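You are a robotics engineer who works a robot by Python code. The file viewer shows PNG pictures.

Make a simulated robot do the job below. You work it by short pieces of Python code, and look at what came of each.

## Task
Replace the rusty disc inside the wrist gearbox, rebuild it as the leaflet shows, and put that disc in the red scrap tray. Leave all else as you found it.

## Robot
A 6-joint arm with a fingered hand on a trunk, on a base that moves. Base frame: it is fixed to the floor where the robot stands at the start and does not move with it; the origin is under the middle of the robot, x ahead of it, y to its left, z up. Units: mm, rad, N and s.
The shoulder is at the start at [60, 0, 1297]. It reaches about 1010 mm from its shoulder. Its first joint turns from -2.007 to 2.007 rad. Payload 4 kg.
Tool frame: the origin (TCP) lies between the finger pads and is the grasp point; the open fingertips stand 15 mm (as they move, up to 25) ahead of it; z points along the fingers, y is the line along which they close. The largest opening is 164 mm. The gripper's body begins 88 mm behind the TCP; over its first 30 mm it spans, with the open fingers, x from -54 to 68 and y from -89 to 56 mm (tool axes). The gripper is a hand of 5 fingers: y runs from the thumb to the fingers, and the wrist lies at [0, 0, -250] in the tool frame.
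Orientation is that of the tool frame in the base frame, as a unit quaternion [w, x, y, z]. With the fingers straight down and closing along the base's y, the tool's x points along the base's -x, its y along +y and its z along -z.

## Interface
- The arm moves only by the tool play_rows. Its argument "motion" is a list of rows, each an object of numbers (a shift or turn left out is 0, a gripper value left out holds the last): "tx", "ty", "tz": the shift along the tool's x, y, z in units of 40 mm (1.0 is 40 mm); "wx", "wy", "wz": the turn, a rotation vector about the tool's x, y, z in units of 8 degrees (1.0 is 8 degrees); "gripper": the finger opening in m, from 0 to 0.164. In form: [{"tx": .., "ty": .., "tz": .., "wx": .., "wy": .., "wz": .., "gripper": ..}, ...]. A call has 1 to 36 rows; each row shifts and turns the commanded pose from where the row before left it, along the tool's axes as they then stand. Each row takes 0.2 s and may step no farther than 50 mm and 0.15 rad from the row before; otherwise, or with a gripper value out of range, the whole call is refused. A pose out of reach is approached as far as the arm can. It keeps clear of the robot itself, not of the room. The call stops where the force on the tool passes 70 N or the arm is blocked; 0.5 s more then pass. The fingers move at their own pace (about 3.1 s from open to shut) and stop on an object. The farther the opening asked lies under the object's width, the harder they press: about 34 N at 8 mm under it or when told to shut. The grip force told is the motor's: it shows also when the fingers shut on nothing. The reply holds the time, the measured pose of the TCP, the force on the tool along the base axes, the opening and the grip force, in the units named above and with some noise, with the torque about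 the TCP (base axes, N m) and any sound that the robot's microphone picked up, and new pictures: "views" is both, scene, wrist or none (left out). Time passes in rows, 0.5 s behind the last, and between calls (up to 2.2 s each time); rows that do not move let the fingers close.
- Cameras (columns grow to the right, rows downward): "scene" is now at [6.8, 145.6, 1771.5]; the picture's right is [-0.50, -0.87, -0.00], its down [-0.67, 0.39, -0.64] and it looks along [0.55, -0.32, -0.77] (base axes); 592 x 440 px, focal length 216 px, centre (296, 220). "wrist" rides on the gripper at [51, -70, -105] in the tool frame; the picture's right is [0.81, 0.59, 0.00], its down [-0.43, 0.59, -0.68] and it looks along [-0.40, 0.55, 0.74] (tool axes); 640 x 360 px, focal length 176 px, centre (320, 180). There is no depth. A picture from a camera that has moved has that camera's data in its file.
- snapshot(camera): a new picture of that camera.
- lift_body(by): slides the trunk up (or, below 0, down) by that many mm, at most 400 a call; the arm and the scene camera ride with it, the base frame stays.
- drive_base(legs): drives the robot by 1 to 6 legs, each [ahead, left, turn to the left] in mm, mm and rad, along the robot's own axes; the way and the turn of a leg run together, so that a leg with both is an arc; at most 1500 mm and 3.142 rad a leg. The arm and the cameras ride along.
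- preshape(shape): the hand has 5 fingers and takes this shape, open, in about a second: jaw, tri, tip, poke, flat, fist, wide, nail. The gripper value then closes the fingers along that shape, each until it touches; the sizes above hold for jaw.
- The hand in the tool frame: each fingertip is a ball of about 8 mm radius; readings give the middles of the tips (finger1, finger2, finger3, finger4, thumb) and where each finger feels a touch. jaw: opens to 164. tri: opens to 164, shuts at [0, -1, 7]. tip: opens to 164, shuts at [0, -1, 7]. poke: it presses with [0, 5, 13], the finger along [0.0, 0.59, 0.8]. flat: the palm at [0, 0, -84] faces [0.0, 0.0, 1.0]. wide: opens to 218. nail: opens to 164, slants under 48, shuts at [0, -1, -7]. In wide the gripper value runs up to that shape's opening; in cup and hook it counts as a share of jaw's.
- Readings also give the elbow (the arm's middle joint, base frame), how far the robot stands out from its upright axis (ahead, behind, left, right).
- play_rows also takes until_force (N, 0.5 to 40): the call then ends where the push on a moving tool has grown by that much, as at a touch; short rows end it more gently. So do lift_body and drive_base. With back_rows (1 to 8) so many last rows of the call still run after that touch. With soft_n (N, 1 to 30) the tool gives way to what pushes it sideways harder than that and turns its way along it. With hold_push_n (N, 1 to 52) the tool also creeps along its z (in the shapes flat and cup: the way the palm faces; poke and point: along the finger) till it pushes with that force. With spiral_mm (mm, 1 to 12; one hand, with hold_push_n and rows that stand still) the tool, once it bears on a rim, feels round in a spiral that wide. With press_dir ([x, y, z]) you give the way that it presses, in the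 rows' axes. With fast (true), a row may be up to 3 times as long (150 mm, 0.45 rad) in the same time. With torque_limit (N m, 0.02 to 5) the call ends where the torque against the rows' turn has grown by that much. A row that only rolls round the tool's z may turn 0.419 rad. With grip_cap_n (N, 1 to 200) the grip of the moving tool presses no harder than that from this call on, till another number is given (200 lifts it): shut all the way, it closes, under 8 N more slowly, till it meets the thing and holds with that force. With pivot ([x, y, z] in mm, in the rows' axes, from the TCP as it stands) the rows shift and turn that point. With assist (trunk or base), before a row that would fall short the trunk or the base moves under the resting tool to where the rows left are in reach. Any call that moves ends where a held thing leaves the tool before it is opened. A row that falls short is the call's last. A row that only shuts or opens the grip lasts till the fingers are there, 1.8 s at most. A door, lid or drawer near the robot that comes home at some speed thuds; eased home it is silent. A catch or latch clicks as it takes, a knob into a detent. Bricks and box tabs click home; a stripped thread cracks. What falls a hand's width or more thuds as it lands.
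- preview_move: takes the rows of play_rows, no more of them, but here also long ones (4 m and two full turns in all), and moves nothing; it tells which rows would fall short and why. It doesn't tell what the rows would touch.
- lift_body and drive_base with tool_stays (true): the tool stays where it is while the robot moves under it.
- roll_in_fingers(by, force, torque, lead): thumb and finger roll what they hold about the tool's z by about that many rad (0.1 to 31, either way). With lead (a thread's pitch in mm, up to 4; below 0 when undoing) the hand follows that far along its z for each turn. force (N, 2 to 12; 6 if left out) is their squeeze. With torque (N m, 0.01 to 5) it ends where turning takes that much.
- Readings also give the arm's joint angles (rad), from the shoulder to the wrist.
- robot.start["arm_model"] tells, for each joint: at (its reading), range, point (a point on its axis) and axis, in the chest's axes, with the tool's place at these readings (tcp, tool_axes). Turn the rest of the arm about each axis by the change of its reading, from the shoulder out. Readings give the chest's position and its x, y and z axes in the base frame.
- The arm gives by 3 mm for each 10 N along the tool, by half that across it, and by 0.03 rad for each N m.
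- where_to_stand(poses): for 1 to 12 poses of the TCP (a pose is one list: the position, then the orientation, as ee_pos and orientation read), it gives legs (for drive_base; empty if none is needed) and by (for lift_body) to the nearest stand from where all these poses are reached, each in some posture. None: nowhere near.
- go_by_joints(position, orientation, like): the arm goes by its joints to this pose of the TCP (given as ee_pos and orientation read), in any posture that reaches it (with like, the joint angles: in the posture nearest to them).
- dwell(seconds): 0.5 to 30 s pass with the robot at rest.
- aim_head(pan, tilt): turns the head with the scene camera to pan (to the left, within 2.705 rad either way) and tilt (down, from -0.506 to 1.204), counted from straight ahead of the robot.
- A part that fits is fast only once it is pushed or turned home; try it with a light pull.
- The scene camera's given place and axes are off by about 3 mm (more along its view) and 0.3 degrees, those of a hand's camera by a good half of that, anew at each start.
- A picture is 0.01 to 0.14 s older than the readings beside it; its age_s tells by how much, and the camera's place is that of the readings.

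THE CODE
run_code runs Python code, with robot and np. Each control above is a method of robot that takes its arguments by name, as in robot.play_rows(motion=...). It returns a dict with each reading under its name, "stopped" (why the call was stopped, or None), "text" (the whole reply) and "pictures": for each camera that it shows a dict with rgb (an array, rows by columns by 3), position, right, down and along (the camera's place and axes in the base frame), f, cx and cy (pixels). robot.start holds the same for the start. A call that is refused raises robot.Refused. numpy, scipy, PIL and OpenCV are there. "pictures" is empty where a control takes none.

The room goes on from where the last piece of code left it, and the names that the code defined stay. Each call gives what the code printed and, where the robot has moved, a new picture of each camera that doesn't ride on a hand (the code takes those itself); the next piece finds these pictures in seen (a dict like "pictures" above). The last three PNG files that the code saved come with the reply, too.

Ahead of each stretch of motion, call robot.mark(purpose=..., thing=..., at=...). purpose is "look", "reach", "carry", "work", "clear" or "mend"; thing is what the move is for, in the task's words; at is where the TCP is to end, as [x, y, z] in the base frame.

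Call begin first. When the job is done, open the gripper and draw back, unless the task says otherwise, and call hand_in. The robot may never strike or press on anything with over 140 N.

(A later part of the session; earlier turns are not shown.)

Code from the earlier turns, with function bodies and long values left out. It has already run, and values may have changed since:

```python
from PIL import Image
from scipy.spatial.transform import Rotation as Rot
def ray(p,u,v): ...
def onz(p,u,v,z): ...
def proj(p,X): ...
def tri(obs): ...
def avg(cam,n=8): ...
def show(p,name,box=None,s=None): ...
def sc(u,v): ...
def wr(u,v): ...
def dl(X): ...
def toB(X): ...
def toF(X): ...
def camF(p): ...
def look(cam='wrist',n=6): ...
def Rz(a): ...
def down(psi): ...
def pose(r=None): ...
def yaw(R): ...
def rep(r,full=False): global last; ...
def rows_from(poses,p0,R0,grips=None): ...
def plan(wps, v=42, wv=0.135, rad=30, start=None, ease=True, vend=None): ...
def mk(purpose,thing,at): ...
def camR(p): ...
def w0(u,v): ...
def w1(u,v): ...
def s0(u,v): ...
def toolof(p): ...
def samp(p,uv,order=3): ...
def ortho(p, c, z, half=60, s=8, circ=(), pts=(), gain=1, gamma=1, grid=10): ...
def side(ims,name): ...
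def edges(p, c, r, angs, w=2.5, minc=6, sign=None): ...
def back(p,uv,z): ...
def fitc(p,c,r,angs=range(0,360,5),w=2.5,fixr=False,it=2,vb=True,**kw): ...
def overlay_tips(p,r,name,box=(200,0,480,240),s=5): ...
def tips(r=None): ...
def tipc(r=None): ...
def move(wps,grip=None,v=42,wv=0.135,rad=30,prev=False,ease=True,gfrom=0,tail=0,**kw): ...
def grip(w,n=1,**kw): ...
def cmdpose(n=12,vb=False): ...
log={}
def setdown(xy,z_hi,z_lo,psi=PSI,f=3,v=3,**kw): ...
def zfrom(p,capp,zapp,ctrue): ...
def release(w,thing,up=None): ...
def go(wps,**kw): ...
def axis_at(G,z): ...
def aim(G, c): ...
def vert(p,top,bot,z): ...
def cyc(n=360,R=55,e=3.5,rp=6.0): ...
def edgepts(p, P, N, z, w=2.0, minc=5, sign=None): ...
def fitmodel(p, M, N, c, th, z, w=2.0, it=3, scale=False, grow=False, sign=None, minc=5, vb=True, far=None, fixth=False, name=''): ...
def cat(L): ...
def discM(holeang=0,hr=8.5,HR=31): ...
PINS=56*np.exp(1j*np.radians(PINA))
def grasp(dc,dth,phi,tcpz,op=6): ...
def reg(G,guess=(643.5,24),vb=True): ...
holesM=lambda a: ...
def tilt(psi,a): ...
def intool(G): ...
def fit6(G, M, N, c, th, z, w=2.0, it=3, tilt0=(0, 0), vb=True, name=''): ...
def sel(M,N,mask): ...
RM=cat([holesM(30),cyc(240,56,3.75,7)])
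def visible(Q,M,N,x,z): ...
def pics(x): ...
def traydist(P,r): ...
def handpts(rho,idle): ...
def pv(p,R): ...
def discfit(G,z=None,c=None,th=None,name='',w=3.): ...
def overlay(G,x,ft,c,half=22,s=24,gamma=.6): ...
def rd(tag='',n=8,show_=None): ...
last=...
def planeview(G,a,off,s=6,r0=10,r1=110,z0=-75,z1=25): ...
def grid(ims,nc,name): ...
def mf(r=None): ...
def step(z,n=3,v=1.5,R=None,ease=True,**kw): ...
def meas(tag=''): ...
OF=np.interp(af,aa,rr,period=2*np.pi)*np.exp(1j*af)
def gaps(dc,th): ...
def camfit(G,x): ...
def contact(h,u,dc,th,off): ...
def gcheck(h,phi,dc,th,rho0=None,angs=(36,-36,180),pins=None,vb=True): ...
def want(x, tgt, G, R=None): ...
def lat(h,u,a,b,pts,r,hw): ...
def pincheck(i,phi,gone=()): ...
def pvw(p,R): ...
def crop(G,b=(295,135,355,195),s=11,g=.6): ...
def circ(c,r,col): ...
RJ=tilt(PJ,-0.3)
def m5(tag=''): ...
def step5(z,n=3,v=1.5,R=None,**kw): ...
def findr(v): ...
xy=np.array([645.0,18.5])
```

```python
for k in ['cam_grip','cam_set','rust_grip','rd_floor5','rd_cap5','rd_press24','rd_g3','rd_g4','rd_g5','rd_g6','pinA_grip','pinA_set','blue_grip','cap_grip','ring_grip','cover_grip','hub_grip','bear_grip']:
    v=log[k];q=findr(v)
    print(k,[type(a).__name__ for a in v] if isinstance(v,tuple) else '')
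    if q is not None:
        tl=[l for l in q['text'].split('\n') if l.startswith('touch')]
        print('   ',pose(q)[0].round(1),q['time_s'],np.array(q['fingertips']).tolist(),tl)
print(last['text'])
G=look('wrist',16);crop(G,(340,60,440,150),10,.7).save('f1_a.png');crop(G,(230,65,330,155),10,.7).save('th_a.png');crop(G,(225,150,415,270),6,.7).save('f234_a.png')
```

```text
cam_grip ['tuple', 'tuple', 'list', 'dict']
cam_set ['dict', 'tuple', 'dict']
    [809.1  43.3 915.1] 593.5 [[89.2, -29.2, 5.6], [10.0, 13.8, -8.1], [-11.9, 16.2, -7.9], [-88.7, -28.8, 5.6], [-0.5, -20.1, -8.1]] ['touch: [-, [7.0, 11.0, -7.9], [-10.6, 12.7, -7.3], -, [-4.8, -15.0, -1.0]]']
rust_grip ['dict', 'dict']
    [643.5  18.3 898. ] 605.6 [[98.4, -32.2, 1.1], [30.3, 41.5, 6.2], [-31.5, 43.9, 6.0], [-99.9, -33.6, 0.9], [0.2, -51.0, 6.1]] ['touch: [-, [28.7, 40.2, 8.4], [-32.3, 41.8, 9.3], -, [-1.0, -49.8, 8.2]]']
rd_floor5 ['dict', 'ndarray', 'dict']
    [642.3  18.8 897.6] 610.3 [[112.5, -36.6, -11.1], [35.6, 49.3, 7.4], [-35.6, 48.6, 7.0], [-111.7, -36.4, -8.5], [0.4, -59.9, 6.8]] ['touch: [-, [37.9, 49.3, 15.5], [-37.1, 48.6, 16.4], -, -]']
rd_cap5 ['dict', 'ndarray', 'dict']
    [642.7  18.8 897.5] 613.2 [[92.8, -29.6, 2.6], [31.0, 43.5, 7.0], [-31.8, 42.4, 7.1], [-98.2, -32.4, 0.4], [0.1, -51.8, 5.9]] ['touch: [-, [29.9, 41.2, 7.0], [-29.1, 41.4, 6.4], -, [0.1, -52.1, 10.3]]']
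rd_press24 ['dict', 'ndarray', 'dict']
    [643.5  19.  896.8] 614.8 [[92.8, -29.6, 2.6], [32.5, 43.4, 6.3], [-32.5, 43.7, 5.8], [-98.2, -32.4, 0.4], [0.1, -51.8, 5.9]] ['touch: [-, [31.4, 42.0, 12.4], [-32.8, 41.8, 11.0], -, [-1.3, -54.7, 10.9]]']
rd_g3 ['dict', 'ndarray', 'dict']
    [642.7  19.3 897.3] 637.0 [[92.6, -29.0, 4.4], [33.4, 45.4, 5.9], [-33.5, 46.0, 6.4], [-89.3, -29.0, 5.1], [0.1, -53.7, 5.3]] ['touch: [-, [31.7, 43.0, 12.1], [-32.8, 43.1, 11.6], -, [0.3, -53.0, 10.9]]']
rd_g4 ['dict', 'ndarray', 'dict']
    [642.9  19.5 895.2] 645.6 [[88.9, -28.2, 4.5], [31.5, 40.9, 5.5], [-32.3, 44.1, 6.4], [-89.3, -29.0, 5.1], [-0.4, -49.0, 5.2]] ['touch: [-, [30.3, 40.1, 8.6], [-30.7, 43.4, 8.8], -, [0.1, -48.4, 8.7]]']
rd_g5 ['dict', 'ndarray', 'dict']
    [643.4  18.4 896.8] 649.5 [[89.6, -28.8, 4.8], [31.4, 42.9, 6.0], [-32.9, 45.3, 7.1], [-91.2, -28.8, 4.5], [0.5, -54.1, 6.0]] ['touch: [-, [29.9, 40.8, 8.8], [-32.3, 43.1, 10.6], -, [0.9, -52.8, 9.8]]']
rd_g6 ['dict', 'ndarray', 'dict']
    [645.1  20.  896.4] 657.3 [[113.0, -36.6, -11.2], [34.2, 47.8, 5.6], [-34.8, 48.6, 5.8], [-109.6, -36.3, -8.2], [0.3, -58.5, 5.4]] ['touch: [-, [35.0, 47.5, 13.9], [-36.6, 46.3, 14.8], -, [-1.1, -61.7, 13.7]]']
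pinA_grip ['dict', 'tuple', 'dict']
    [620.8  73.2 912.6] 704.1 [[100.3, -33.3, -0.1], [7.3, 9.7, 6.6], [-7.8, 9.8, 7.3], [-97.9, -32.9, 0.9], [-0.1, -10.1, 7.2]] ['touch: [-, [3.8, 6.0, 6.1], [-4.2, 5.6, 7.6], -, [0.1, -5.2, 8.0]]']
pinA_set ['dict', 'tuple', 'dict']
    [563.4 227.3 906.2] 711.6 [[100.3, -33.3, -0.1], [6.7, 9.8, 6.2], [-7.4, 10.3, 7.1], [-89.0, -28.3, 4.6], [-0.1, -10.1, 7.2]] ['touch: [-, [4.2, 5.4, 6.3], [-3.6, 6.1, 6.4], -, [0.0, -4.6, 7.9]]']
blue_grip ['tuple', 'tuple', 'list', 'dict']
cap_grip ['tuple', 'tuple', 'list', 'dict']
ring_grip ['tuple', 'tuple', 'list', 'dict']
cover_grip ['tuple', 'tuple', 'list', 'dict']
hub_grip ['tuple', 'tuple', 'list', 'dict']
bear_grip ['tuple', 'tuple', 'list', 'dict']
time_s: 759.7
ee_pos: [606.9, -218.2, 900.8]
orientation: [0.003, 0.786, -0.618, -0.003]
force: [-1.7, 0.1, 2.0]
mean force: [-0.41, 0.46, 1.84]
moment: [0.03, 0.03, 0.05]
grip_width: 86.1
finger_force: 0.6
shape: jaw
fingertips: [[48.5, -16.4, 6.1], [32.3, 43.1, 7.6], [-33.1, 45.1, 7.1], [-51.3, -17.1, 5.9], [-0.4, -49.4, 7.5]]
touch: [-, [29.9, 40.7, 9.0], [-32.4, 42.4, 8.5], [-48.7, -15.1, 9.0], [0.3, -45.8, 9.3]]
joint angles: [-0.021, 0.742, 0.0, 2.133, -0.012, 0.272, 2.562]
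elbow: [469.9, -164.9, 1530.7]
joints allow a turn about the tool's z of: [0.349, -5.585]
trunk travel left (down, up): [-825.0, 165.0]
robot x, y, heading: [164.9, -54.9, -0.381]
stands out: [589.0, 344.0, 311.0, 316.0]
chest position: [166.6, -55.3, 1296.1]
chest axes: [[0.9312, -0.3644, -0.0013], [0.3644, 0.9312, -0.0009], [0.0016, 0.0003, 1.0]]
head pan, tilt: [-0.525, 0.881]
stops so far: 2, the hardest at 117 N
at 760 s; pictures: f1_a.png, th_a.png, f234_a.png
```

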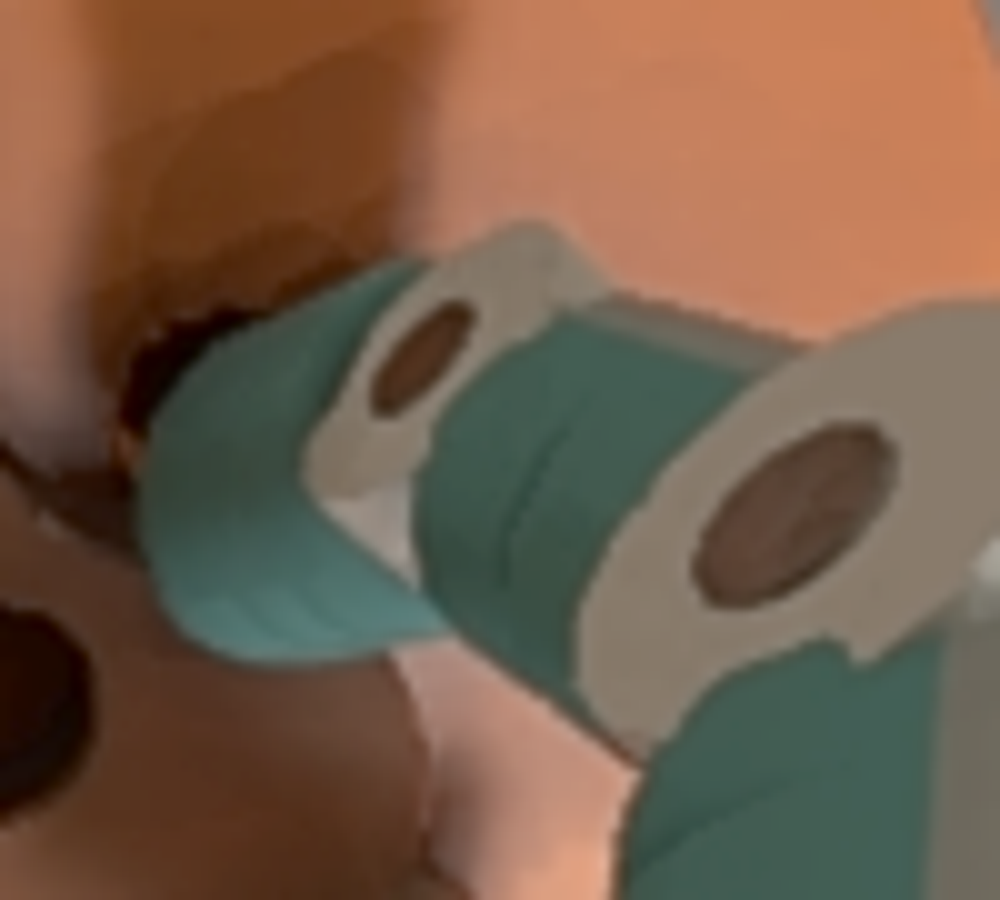

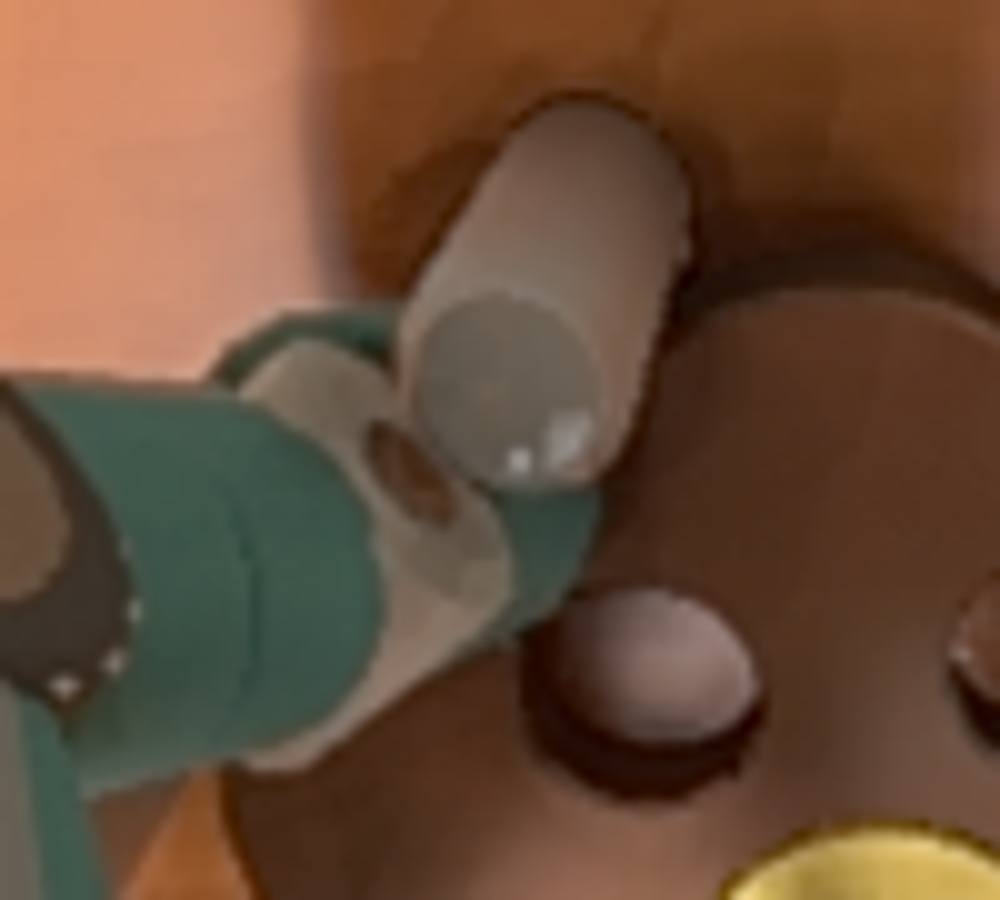

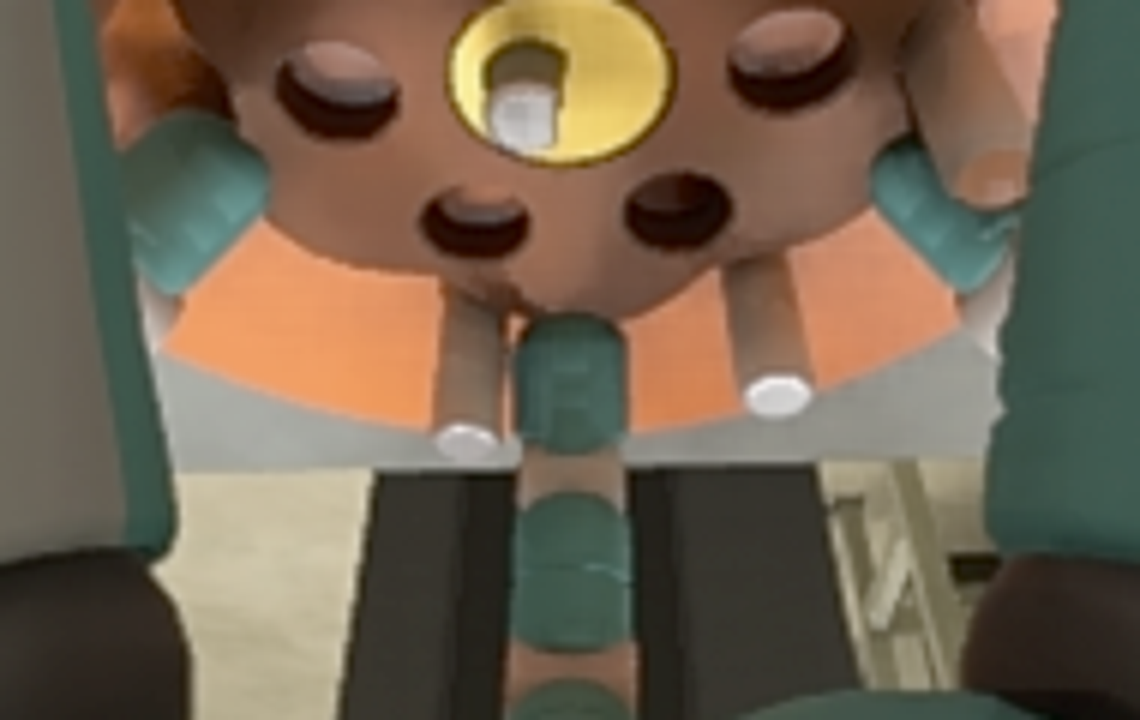

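```python
ims=[]
for n in ['j_a3.png','j_a5.png','j_a4.png']:
    g=dict(G);g['rgb']=np.array(Image.open(n).resize((640,360),Image.LANCZOS));ims.append(g)
ims.append(G)
o=Image.new('RGB',(1400,1260))
for i,g in enumerate(ims): o.paste(crop(g,(345,65,415,128),10,.7),((i%2)*700,(i//2)*630))
o.save('f1_cmp.png')
o=Image.new('RGB',(1400,1260))
for i,g in enumerate(ims): o.paste(crop(g,(225,155,295,218),10,.7),((i%2)*700,(i//2)*630))
o.save('f4_cmp.png')
o=Image.new('RGB',(1400,1260))
for i,g in enumerate(ims): o.paste(crop(g,(295,195,345,240),14,.7),((i%2)*700,(i//2)*630))
o.save('f3_cmp.png')
```

```text
at 760 s; pictures: f1_cmp.png, f4_cmp.png, f3_cmp.png
```

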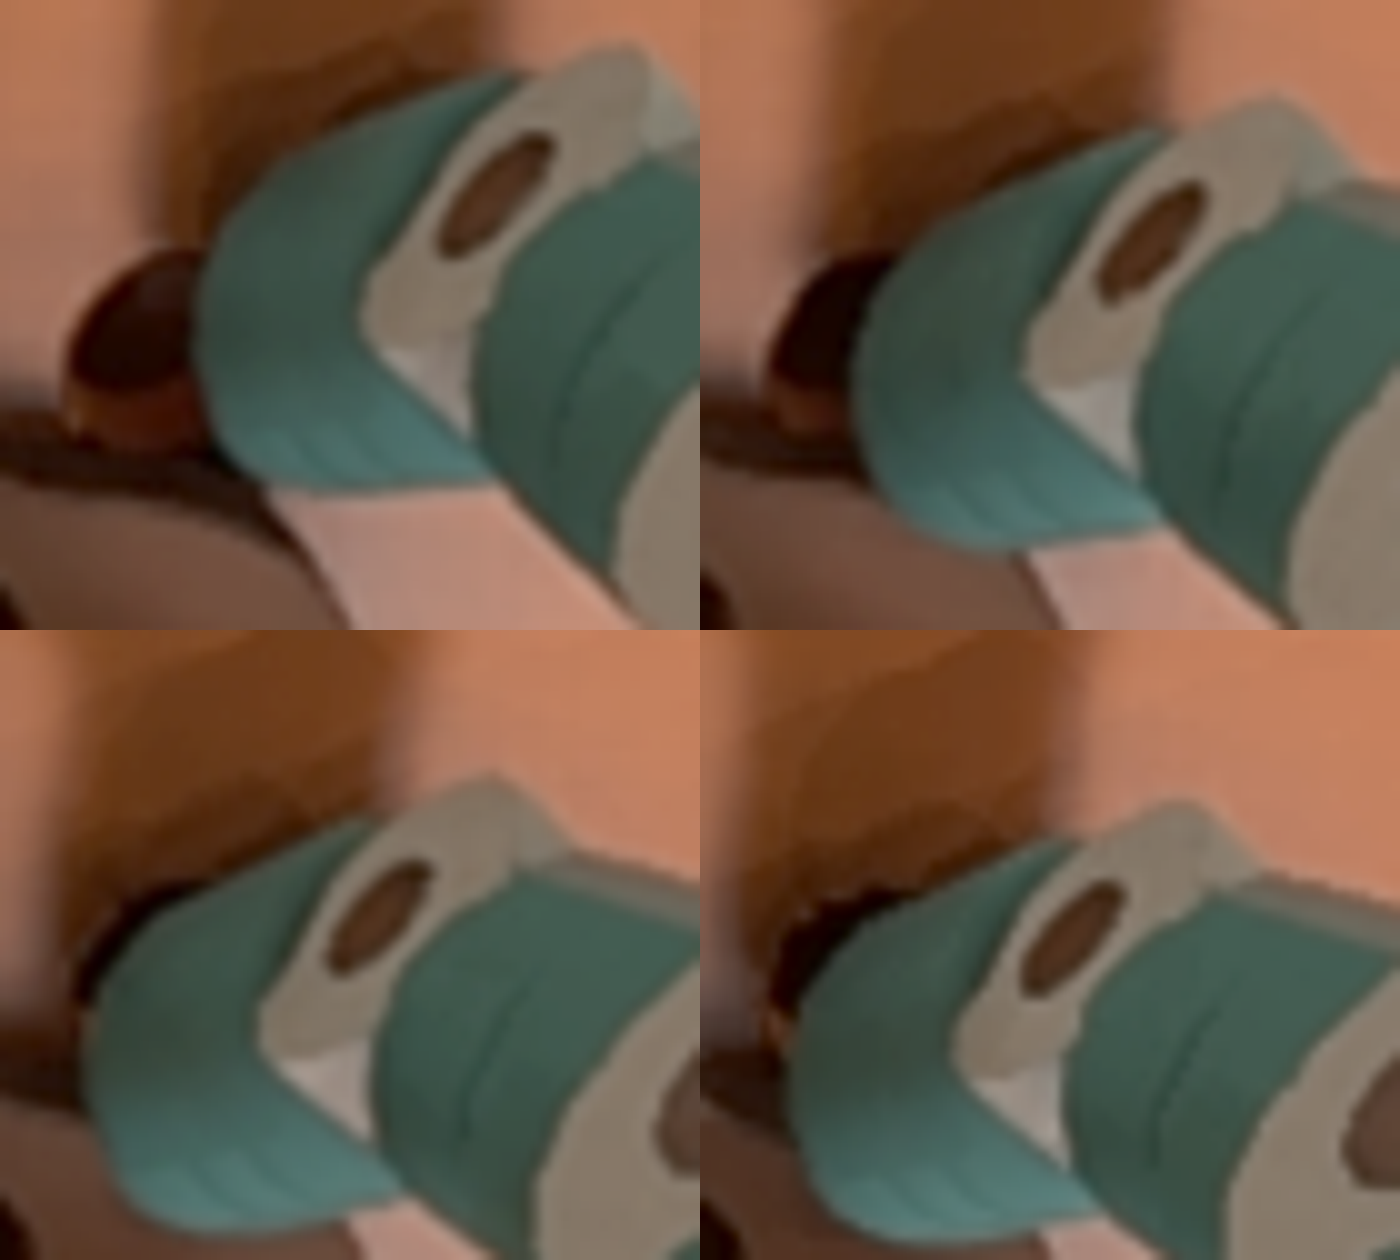

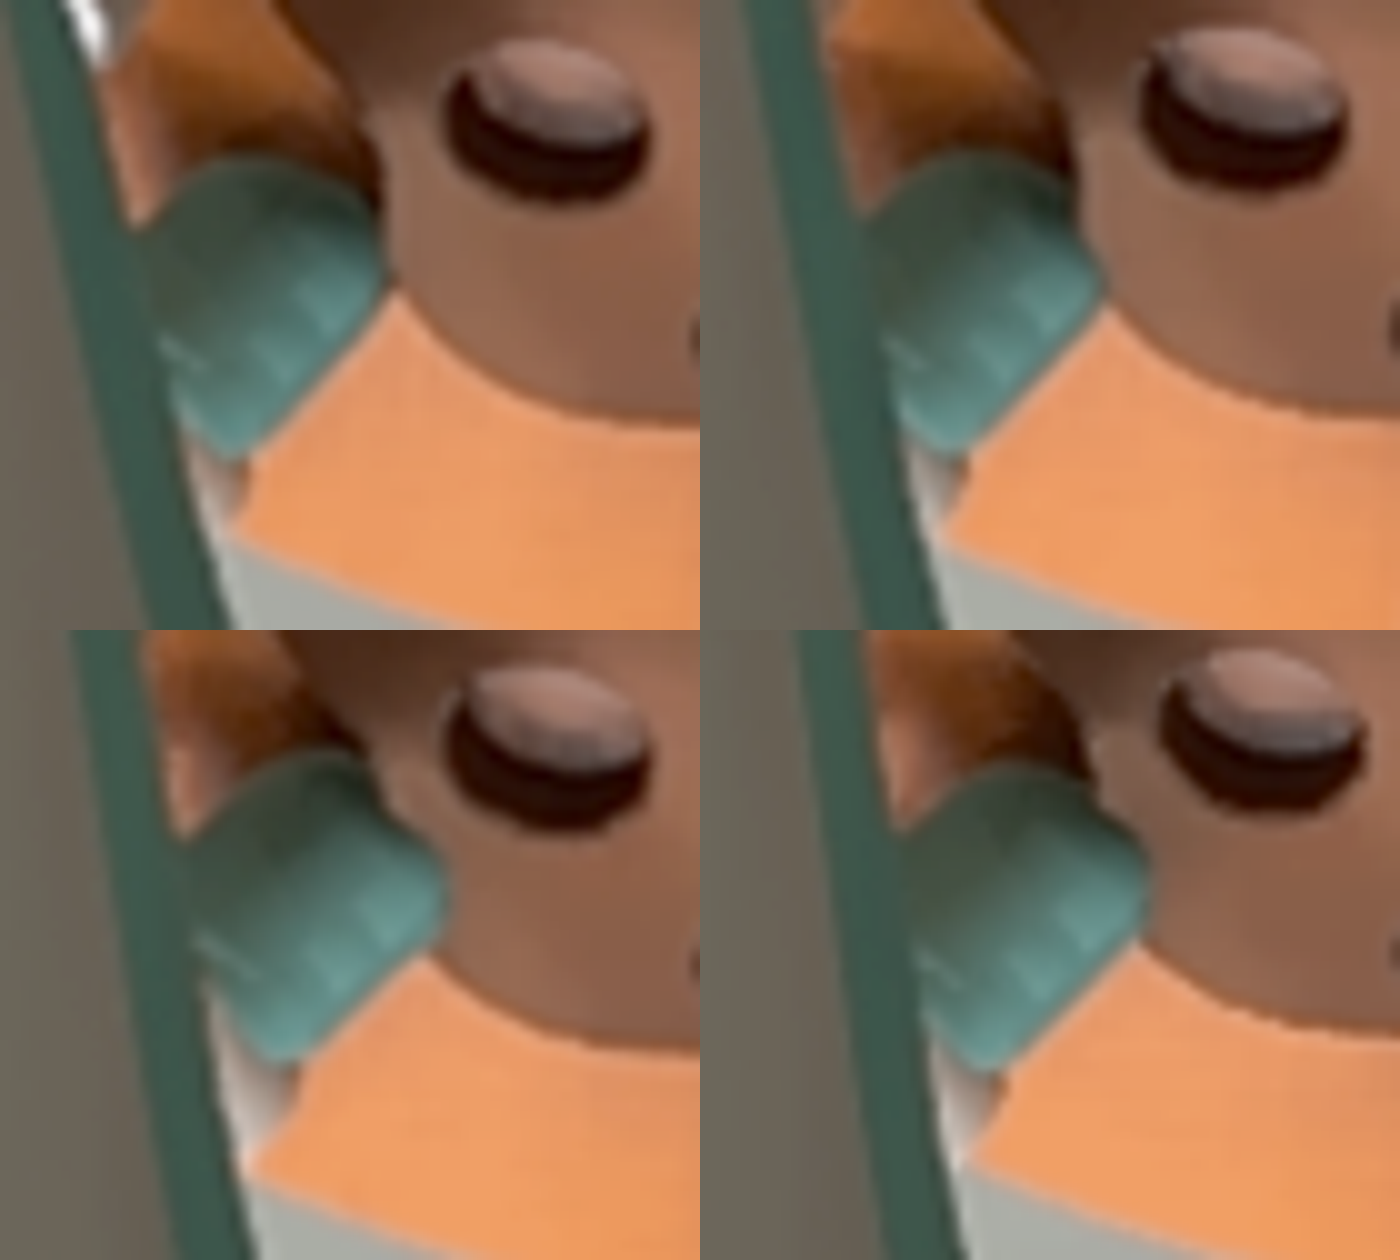

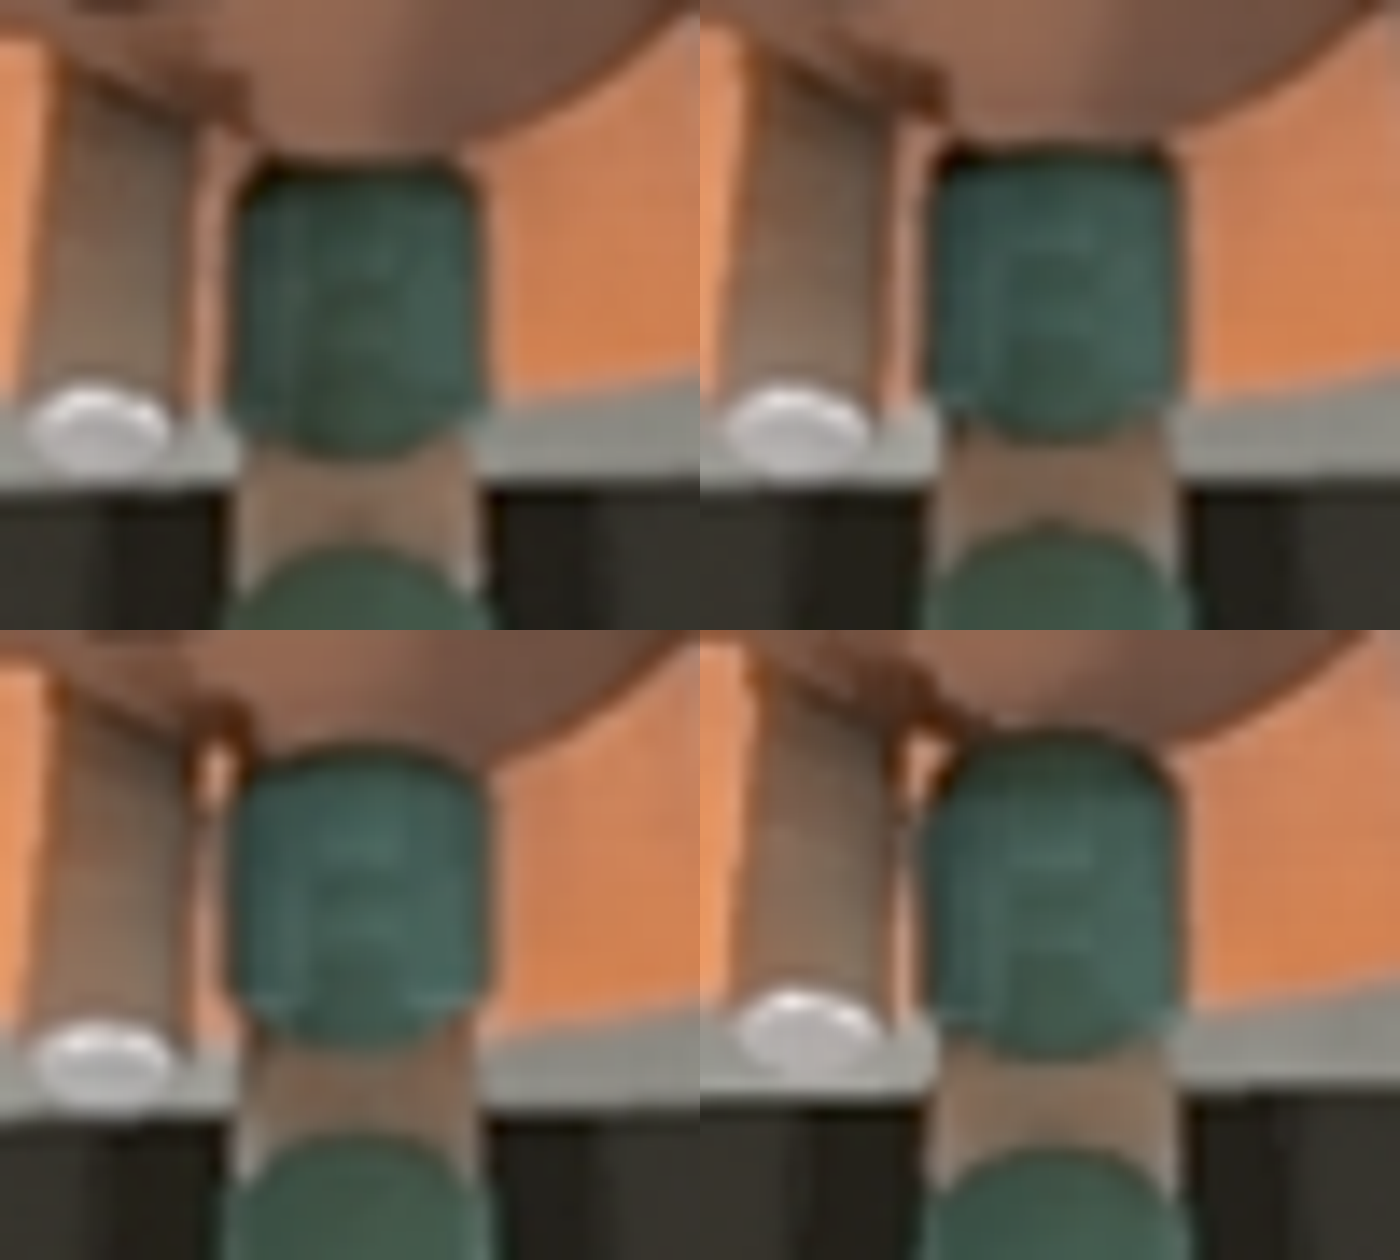

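```python
for k in ['rd_floor5','rd_cap5','rd_press24','rd_g3','rd_g4','rd_g5','rd_g6']:
    v=log[k];q=findr(v);g=[a for a in v if isinstance(a,dict) and 'rgb' in a][0];x=v[1]
    p,R=toolof(g);T=np.array(q['fingertips'])[[1,2,4]]
    c_=R.T@(x[:3]-p);n_=R.T@Rot.from_rotvec([x[4],x[5],0]).apply([0,0,-1.]);ztop=c_[2]-((T[:,:2]*.9-c_[:2])@n_[:2])/n_[2]
    print(k,'Fz %.1f'%q['force'][2],'gf',q['finger_force'],'w',q['grip_width'],'ztop',ztop.round(2),'tips z',T[:,2],'th %.1f'%np.degrees(x[3]))
print('gaps',gaps(0-3.9j,3.7).round(1),gaps(0-3.9j,.7).round(1))
G=look('wrist',16)
ortho(G,(644,23),882,half=80,s=7,gamma=.6,circ=[(644.3+q.real,22.3+q.imag,5) for q in PINS]).save('o_floor1.png')
```

```text
rd_floor5 Fz 4.5 gf 0.0 w 104.5 ztop [5.29 5.24 5.04] tips z [7.4 7.  6.8] th 3.7
rd_cap5 Fz 4.8 gf 4.9 w 90.0 ztop [5.45 5.41 4.56] tips z [7.  7.1 5.9] th 3.9
rd_press24 Fz 22.5 gf 4.8 w 90.4 ztop [5.02 4.85 3.96] tips z [6.3 5.8 5.9] th 3.8
rd_g3 Fz 22.3 gf 12.2 w 94.1 ztop [4.95 4.86 4.13] tips z [5.9 6.4 5.3] th 3.6
rd_g4 Fz 30.9 gf 26.6 w 79.1 ztop [4.13 4.01 3.35] tips z [5.5 6.4 5.2] th 4.3
rd_g5 Fz 7.7 gf 7.4 w 92.0 ztop [5.24 4.94 4.48] tips z [6.  7.1 6. ] th 4.0
rd_g6 Fz 15.2 gf 1.3 w 99.8 ztop [4.48 4.24 4.28] tips z [5.6 5.8 5.4] th 4.0
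gaps [1.2 0.8 1.4 2.1 2.8 3.2 2.8] [1.6 1.9 2.2 2.4 2.4 2.2 1.9]
at 760 s; pictures: o_floor1.png
```

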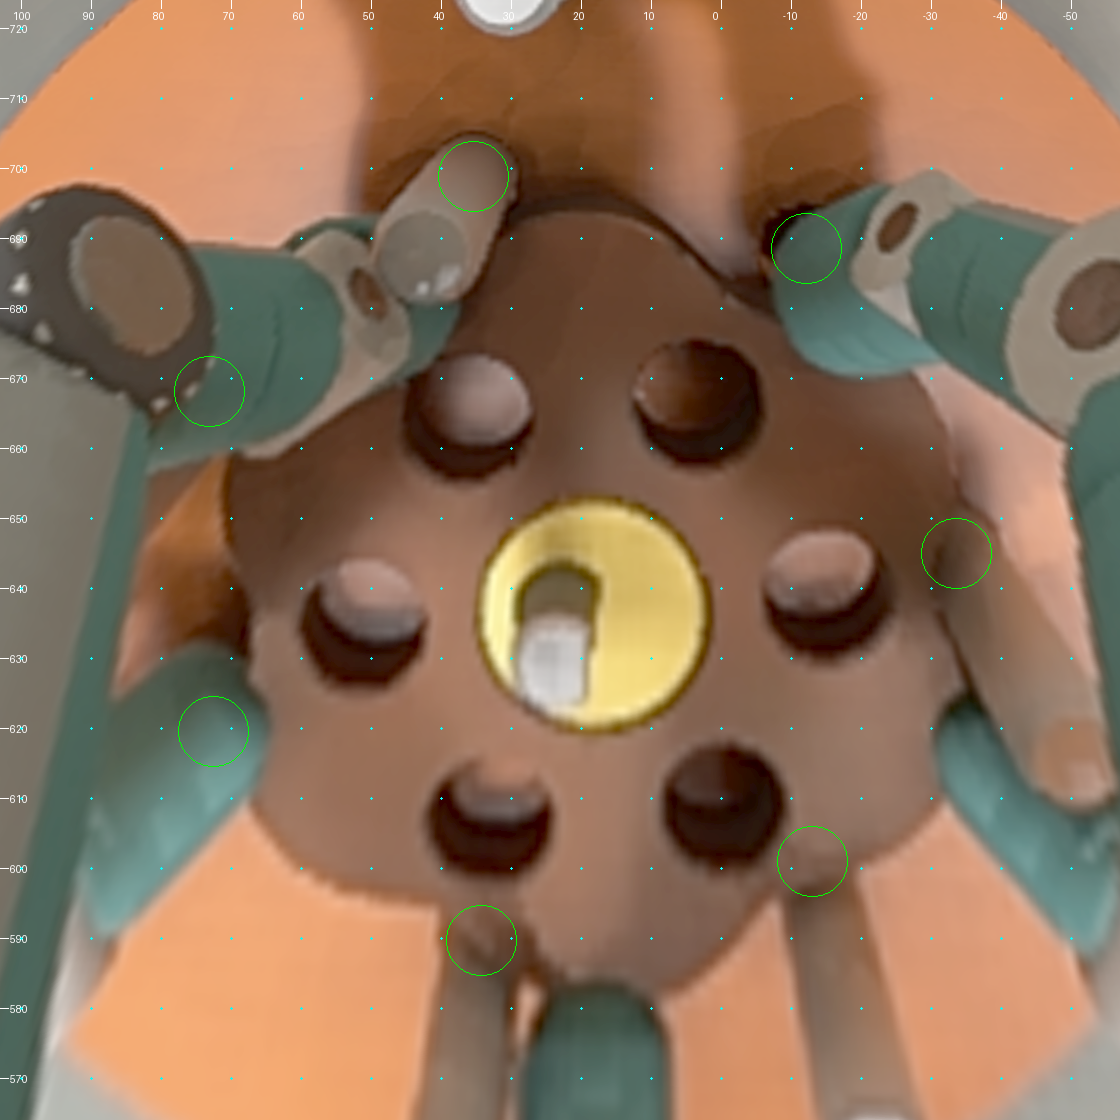

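```python
for k,v in log.items():
    if isinstance(v,tuple):
        for a in v:
            if isinstance(a,list) and len(a)==5:
                T=np.array(a);A=2*(T[[2,4],:2]-T[1,:2]);b=(T[[2,4],:2]**2).sum(1)-(T[1,:2]**2).sum();c=np.linalg.solve(A,b)
                print(k,'r',np.hypot(T[:,0],T[:,1]).round(1),'z',T[:,2],'circle r %.1f'%np.linalg.norm(T[1,:2]-c),c.round(1),'tcp',np.round(v[0][0],1))
print(robot.start.keys())
print(robot.start['text'][:3000])
```

```text
cap_grip r [100.7  27.8  26.2 102.4  25.2] z [2.5 5.5 5.1 0.8 5.7] circle r 26.2 [1.3 1. ] tcp [644.6  23.7 946.1]
cap_set r [100.4  26.6  27.   96.6  25.4] z [3.2 6.1 5.6 4.9 6. ] circle r 26.2 [-0.3  0.8] tcp [ 804.3 -107.9  874.7]
nutB_off r [94.2 20.  20.8 93.8 20.3] z [4.9 6.3 7.3 6.  6. ] circle r 20.4 [-0.7  0. ] tcp [731.   25.  957.8]
nutB_set r [94.2 20.  19.3 93.8 19.9] z [4.9 6.3 6.8 6.  5.7] circle r 19.8 [ 0.5 -0.1] tcp [794.4 169.1 876.8]
nutL_set r [99.6 19.7 19.6 93.7 19.1] z [2.7 6.4 6.6 4.8 6.9] circle r 19.4 [0.  0.3] tcp [795.5 231.  879.2]
nutR_set r [93.1 21.  21.3 93.7 19.3] z [4.7 5.7 6.6 4.6 5.4] circle r 20.3 [-0.2  1. ] tcp [797.  293.2 877.2]
cover_grip r [107.4  77.2  76.7 105.7  77. ] z [-0.7  6.7  7.7 -0.6  6.7] circle r 77.0 [ 0.4 -0. ] tcp [643.4  23.2 933.9]
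cover_set r [105.2  76.5  75.3  95.6  79. ] z [-0.1  6.6  6.9  4.3  7.7] circle r 77.3 [ 1.1 -1.7] tcp [ 699.7 -407.3  888.3]
ring_grip r [102.4  76.6  76.1 102.7  76.7] z [1.1 6.7 6.5 0.9 7.1] circle r 76.5 [ 0.5 -0.2] tcp [645.4  23.4 921.7]
ring_set r [93.8 76.2 76.1 99.4 78. ] z [5.1 6.9 6.5 3.3 6.9] circle r 77.0 [ 0.1 -1. ] tcp [ 605.9 -228.6  899.8]
bear_grip r [100.7  30.2  33.6 104.4  30.4] z [3.  6.4 6.  0.1 5.8] circle r 31.4 [-2.8  0.8] tcp [645.   24.8 931.2]
bear_set r [94.  30.7 31.3 94.8 31.6] z [4.8 6.1 5.7 4.1 6.2] circle r 31.3 [-0.5 -0.4] tcp [ 750.  -170.6  874.4]
hub_grip r [ 99.2  21.8  21.5 100.2  21.3] z [2.7 6.2 6.9 3.  6. ] circle r 21.5 [0.2 0.2] tcp [643.6  23.3 939.3]
hub_set r [ 99.2  21.2  21.5 100.2  21.3] z [2.7 5.7 6.9 3.  6. ] circle r 21.3 [-0.2  0. ] tcp [808.7  39.7 914.8]
blue_grip r [94.3 53.5 51.9 93.9 49.5] z [5.6 7.1 6.3 4.7 5.4] circle r 51.3 [1.3 1.8] tcp [643.1  29.2 909. ]
cam_grip r [112.4  19.2  20.4 112.6  21.1] z [-6.1 -8.4 -9.3 -6.8 -9.1] circle r 20.4 [-1.1 -0.7] tcp [642.6  29.3 890.2]
dict_keys(['stopped', 'text', 'time_s', 'ee_pos', 'orientation', 'force', 'moment', 'grip_width', 'finger_force', 'shape', 'fingertips', 'joint angles', 'elbow', 'trunk travel left (down, up)', 'robot x, y, heading', 'stands out', 'chest position', 'chest axes', 'head pan, tilt', 'pictures', 'arm_model'])
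time_s: 0.0
ee_pos: [228.1, -465.9, 1075.6]
orientation: [0.0, 0.0, 1.0, 0.0]
force: [-0.6, 0.0, -0.5]
moment: [-0.01, -0.02, -0.02]
grip_width: 163.8
finger_force: 0.0
shape: jaw
fingertips: [[84.7, -27.5, 6.8], [53.1, 73.7, 7.3], [-53.2, 72.7, 6.3], [-85.0, -28.3, 7.1], [-0.2, -90.1, 6.9]]
joint angles: [1.223, 0.457, 0.0, 1.936, 0.0, 0.749, -2.794]
elbow: [123.4, -178.5, 1598.5]
trunk travel left (down, up): [-825.0, 165.0]
robot x, y, heading: [2.2, -0.2, -0.003]
stands out: [326.0, 308.0, 308.0, 565.0]
chest position: [0.9, -1.2, 1297.0]
chest axes: [[1.0, 0.0, -0.0003], [0.0, 1.0, 0.0009], [0.0003, -0.0009, 1.0]]
head pan, tilt: [-0.525, 0.881]
at 760 s; pictures: none, as the robot has not moved
```

```python
def touches(q):
    tl=[l for l in q['text'].split('\n') if l.startswith('touch')]
    if not tl: return [None]*5
    return eval(tl[0][6:].strip().replace('-,','None,').replace('-]','None]'))
TT=[]
for i in range(4):
    r=rep(robot.dwell(seconds=0.5));TT.append(touches(r))
G,x=m5('rest')
```

```text
t 760.2 p [644.8  17.9 900.8] yaw 125.0 z [-0.007 -0.004 -1.   ] F [ 0.1 -0.3  2.2] M [ 0.02  0.06 -0.01] w 86.4 gf 0.9 stop None
    mean force: [-0.5, 0.02, 2.23]
    touch: [-, [30.4, 41.3, 8.7], [-31.8, 43.5, 9.0], [-50.6, -15.8, 9.2], [-0.8, -45.9, 9.2]]
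    stops so far: 2, the hardest at 117 N
t 760.7 p [644.7  17.9 900.7] yaw 125.0 z [-0.007 -0.004 -1.   ] F [-0.4 -0.6  2.2] M [-0.02  0.02  0.03] w 86.4 gf 0.4 stop None
    mean force: [-0.75, 0.2, 1.98]
    touch: [-, [29.9, 41.3, 9.3], [-31.5, 43.3, 9.3], [-49.7, -15.0, 9.1], [-0.1, -45.6, 9.3]]
    stops so far: 2, the hardest at 117 N
t 761.2 p [644.7  17.9 900.7] yaw 125.1 z [-0.006 -0.005 -1.   ] F [-0.3  0.4  2.3] M [0.   0.04 0.01] w 86.4 gf 0.5 stop None
    mean force: [-0.28, -0.06, 1.94]
    touch: [-, [30.0, 40.3, 9.2], [-31.9, 43.0, 9.2], [-49.4, -15.4, 9.3], [0.2, -45.8, 8.8]]
    stops so far: 2, the hardest at 117 N
t 761.8 p [644.7  17.9 900.7] yaw 125.1 z [-0.006 -0.005 -1.   ] F [-0.9  0.8  2.4] M [0.01 0.04 0.07] w 86.4 gf 0.3 stop None
    mean force: [-0.22, 0.15, 2.61]
    touch: [-, [29.7, 41.6, 8.9], [-32.4, 43.2, 9.6], [-49.9, -14.5, 8.8], [0.5, -46.4, 8.5]]
    stops so far: 2, the hardest at 117 N
   >> rest disc in tool [-0.96 -0.99  7.95] top at f2,f3,th [8.3 8.1 7.7] disc [643.8  18.  891.1] th 3.4 tilt [0. 0.] spread 0.0 r [52.6 55.9 49.4] z [6.9 7.1 7.5]
   >> r [51.2 52.6 55.9 55.1 49.4] off wall [3.1 2.1 3.8 4.1 2.9] tip below top [-1.9 -1.4 -1.  -1.4 -0.2]
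at 762 s; pictures: scene
```

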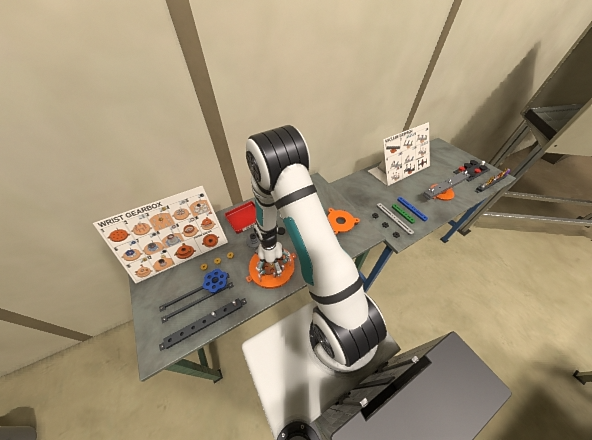

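```python
v=log['blue_grip'];g=v[3];print(v[0][0],yaw(v[0][1]),v[0][1][:,2],v[1][0],v[2]);print(g.keys())
p,R=toolof(g);print(p)
for z0 in (901.5,904):
    x=fit6(g,*RM,(643.5,27),30.8,z0,w=2.5);x=fit6(g,*RM,x[:2],np.degrees(x[3]),x[2],w=1.5,tilt0=x[4:])
    T=np.array(v[2])[[1,2,4]];c_=R.T@(x[:3]-p);W=(R@T.T).T+p;P=(x[0]+1j*x[1])+OF*np.exp(1j*x[3])
    print(c_.round(2),[round(abs(P-(w[0]+1j*w[1])).min(),1) for w in W],T[:,2])
show(g,'blue_g.png',box=(200,60,440,260),s=5)
import linecache
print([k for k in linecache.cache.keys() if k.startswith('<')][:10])
```

```text
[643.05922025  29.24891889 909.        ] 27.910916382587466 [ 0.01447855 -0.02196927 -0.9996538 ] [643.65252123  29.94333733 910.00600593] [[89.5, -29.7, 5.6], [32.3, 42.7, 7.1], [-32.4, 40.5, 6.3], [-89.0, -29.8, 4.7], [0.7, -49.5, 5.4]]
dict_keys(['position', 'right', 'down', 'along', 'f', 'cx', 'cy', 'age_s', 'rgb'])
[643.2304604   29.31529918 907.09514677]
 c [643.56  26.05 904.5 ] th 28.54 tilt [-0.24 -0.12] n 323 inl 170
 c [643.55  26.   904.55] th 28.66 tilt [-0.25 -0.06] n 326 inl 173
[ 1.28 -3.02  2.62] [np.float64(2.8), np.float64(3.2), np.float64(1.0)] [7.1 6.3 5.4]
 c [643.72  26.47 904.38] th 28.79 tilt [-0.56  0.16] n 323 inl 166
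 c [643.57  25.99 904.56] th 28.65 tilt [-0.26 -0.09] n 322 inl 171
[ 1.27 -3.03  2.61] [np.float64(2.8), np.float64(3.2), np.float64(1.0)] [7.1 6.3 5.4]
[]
at 762 s; pictures: blue_g.png
```

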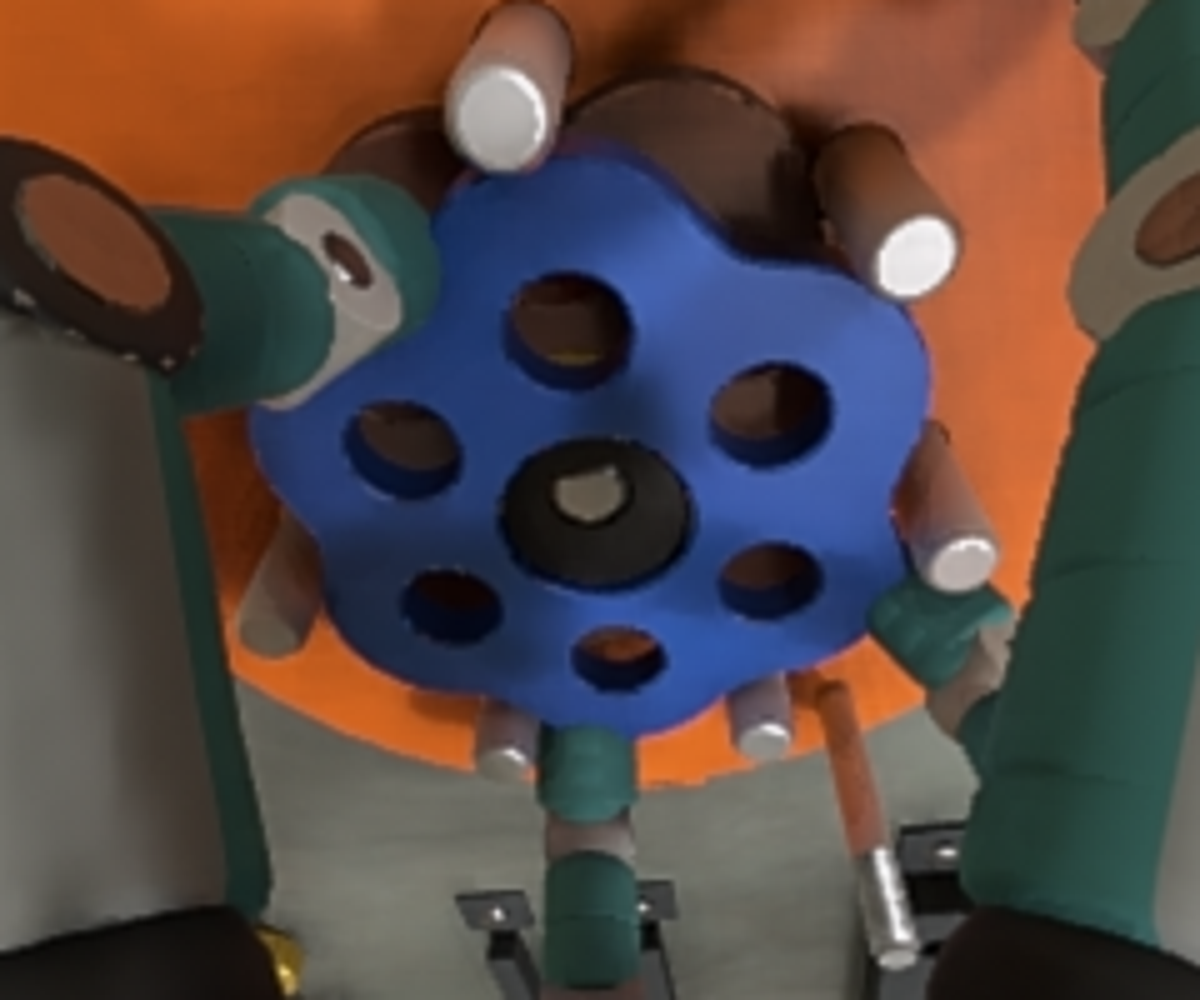

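```python
mk('mend','rusty disc',[*xy,897])
r=grip(103,1,grip_cap_n=5)
xy=np.array([644.8,18.2])
r=move([([*xy,895.0],RJ)],v=1.6,ease=False,tail=1)
G,x=m5('open')
r=rep(robot.play_rows(motion=[{'gripper':.090}]+[{'tx':0}]*2,hold_push_n=9,grip_cap_n=5))
G,x=m5('closed5');print(cmdpose(vb=True)[0])
```

```text
t 763.2 p [644.5  17.5 898.5] yaw 124.9 z [-0.006 -0.005 -1.   ] F [-0.2  0.5  0.2] M [ 0.01 -0.02 -0.02] w 103.8 gf 0.0 stop None
    mean force: [-0.18, 0.02, 1.03]
    joints allow a turn about the tool's z of: [0.349, -5.585]
    stops so far: 2, the hardest at 117 N
  tips centre [642.67  17.88] dia 104.2 z [891.7 891.7 891.5]
t 764.5 p [644.3  17.9 897.6] yaw 124.9 z [-0.006 -0.005 -1.   ] F [-2.3  0.9  8.3] M [-0.11 -0.13 -0.01] w 103.0 gf 0.0 stop None
    touch: [[56.6, -18.9, 15.4], [36.1, 49.3, 16.1], [-32.9, 45.5, 9.2], [-58.1, -20.6, 14.6], -]
    joints allow a turn about the tool's z of: [0.349, -5.585]
    stops so far: 2, the hardest at 117 N
   >> open disc in tool [-0.89 -1.2   4.86] top at f2,f3,th [5.2 5.1 4.5] disc [644.   18.2 892.7] th 3.6 tilt [-0. -0.] spread 0.0 r [59.1 58.9 58.8] z [7.4 7.9 6.6]
   >> r [59.3 59.1 58.9 60.1 58.8] off wall [10.3  8.7  7.   8.8 12.1] tip below top [1.5 2.2 2.8 1.4 2.1]
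t 766.0 p [644.4  17.8 897.5] yaw 125.0 z [-0.007 -0.004 -1.   ] F [-1.4 -1.5  8.5] M [-0.02  0.03  0.08] w 92.4 gf 4.9 stop None
    mean force: [-1.03, 0.13, 8.2]
    touch: [[50.5, -13.7, 11.4], [30.5, 43.0, 9.7], [-32.0, 44.0, 8.1], [-52.2, -18.1, 10.2], [0.6, -45.4, 6.0]]
    joints allow a turn about the tool's z of: [0.349, -5.585]
    stops so far: 2, the hardest at 117 N
   >> closed5 disc in tool [-1.11 -1.14  4.96] top at f2,f3,th [5.3 5.1 4.7] disc [644.   18.2 892.6] th 3.5 tilt [0.1 0.1] spread 0.0 r [56.  58.6 51.8] z [6.3 6.  6.4]
   >> r [54.  56.  58.6 57.6 51.8] off wall [5.6 5.6 6.5 6.3 5.2] tip below top [0.2 1.  0.9 1.2 1.7]
  cmd [645.72  18.14 894.11] yaw 125.0 [-0.0029 -0.0034 -1.    ] meas-cmd [-1.3 -0.4  3.4]
[645.72035245  18.13633836 894.10652125]
at 766 s; pictures: scene
```

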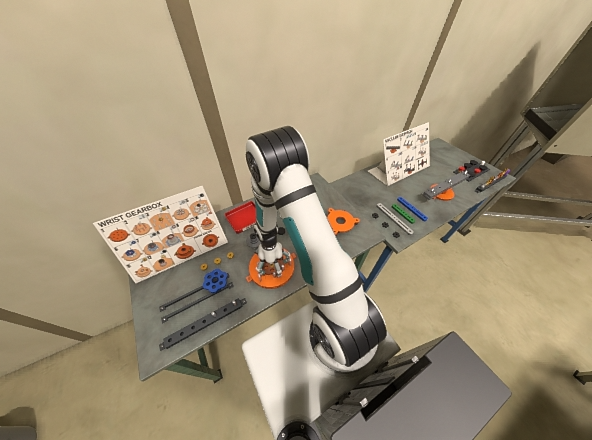

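```python
r=rep(robot.play_rows(motion=[{'tx':0}]*2,grip_cap_n=16))
G,x=m5('cap16')
```

```text
t 766.8 p [644.7  18.  897.3] yaw 125.0 z [-0.007 -0.002 -1.   ] F [-0.6  0.6  8. ] M [0.02 0.11 0.03] w 87.7 gf 3.9 stop None
    mean force: [-0.33, 0.3, 7.7]
    touch: [[46.2, -14.2, 7.9], [30.2, 41.3, 7.8], [-32.2, 43.9, 8.8], [-49.4, -16.0, 8.7], [0.4, -46.2, 5.2]]
    joints allow a turn about the tool's z of: [0.349, -5.585]
    stops so far: 2, the hardest at 117 N
   >> cap16 disc in tool [-0.83 -1.23  4.58] top at f2,f3,th [4.8 4.8 4.3] disc [644.4  18.3 892.8] th 3.4 tilt [-0.1 -0. ] spread 0.0 r [53.3 55.8 49.6] z [5.2 6.4 5.5]
   >> r [51.3 53.3 55.8 54.4 49.6] off wall [2.8 2.9 4.  3.3 2.8] tip below top [1.8 0.4 1.6 1.2 1.2]
at 767 s; pictures: scene
```

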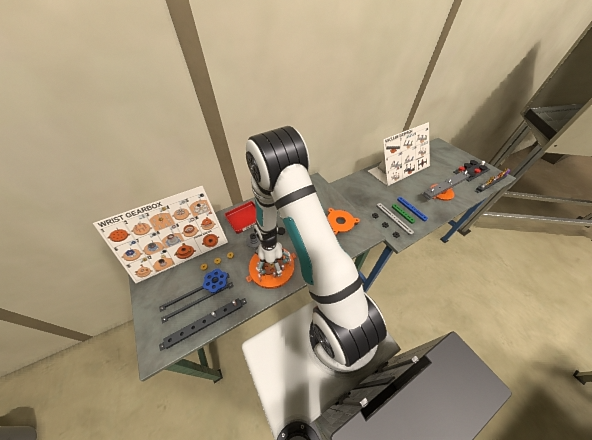

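```python
r=rep(robot.play_rows(motion=[{'gripper':.085}]+[{'tx':0}]*2,grip_cap_n=16))
G,x=m5('85')
```

```text
t 768.1 p [646.   17.3 896.7] yaw 125.2 z [-0.004 -0.001 -1.   ] F [0.8 1.4 9. ] M [0.05 0.16 0.03] w 87.1 gf 8.5 stop None
    mean force: [0.32, 0.76, 8.4]
    touch: [[46.4, -13.6, 7.9], [31.4, 41.8, 9.2], [-31.7, 43.8, 8.0], [-50.2, -15.5, 10.5], [-0.3, -46.5, 5.8]]
    joints allow a turn about the tool's z of: [0.349, -5.585]
    stops so far: 2, the hardest at 117 N
   >> 85 disc in tool [-0.92 -1.03  4.76] top at f2,f3,th [4.9 5.  4.5] disc [644.9  17.9 891.1] th 3.2 tilt [0. 0.] spread 0.0 r [53.3 56.6 49.6] z [5.2 6.3 5.5]
   >> r [51.3 53.3 56.6 54.4 49.6] off wall [3.1 2.9 4.5 3.4 3. ] tip below top [1.6 0.3 1.3 1.1 1. ]
at 768 s; pictures: scene
```

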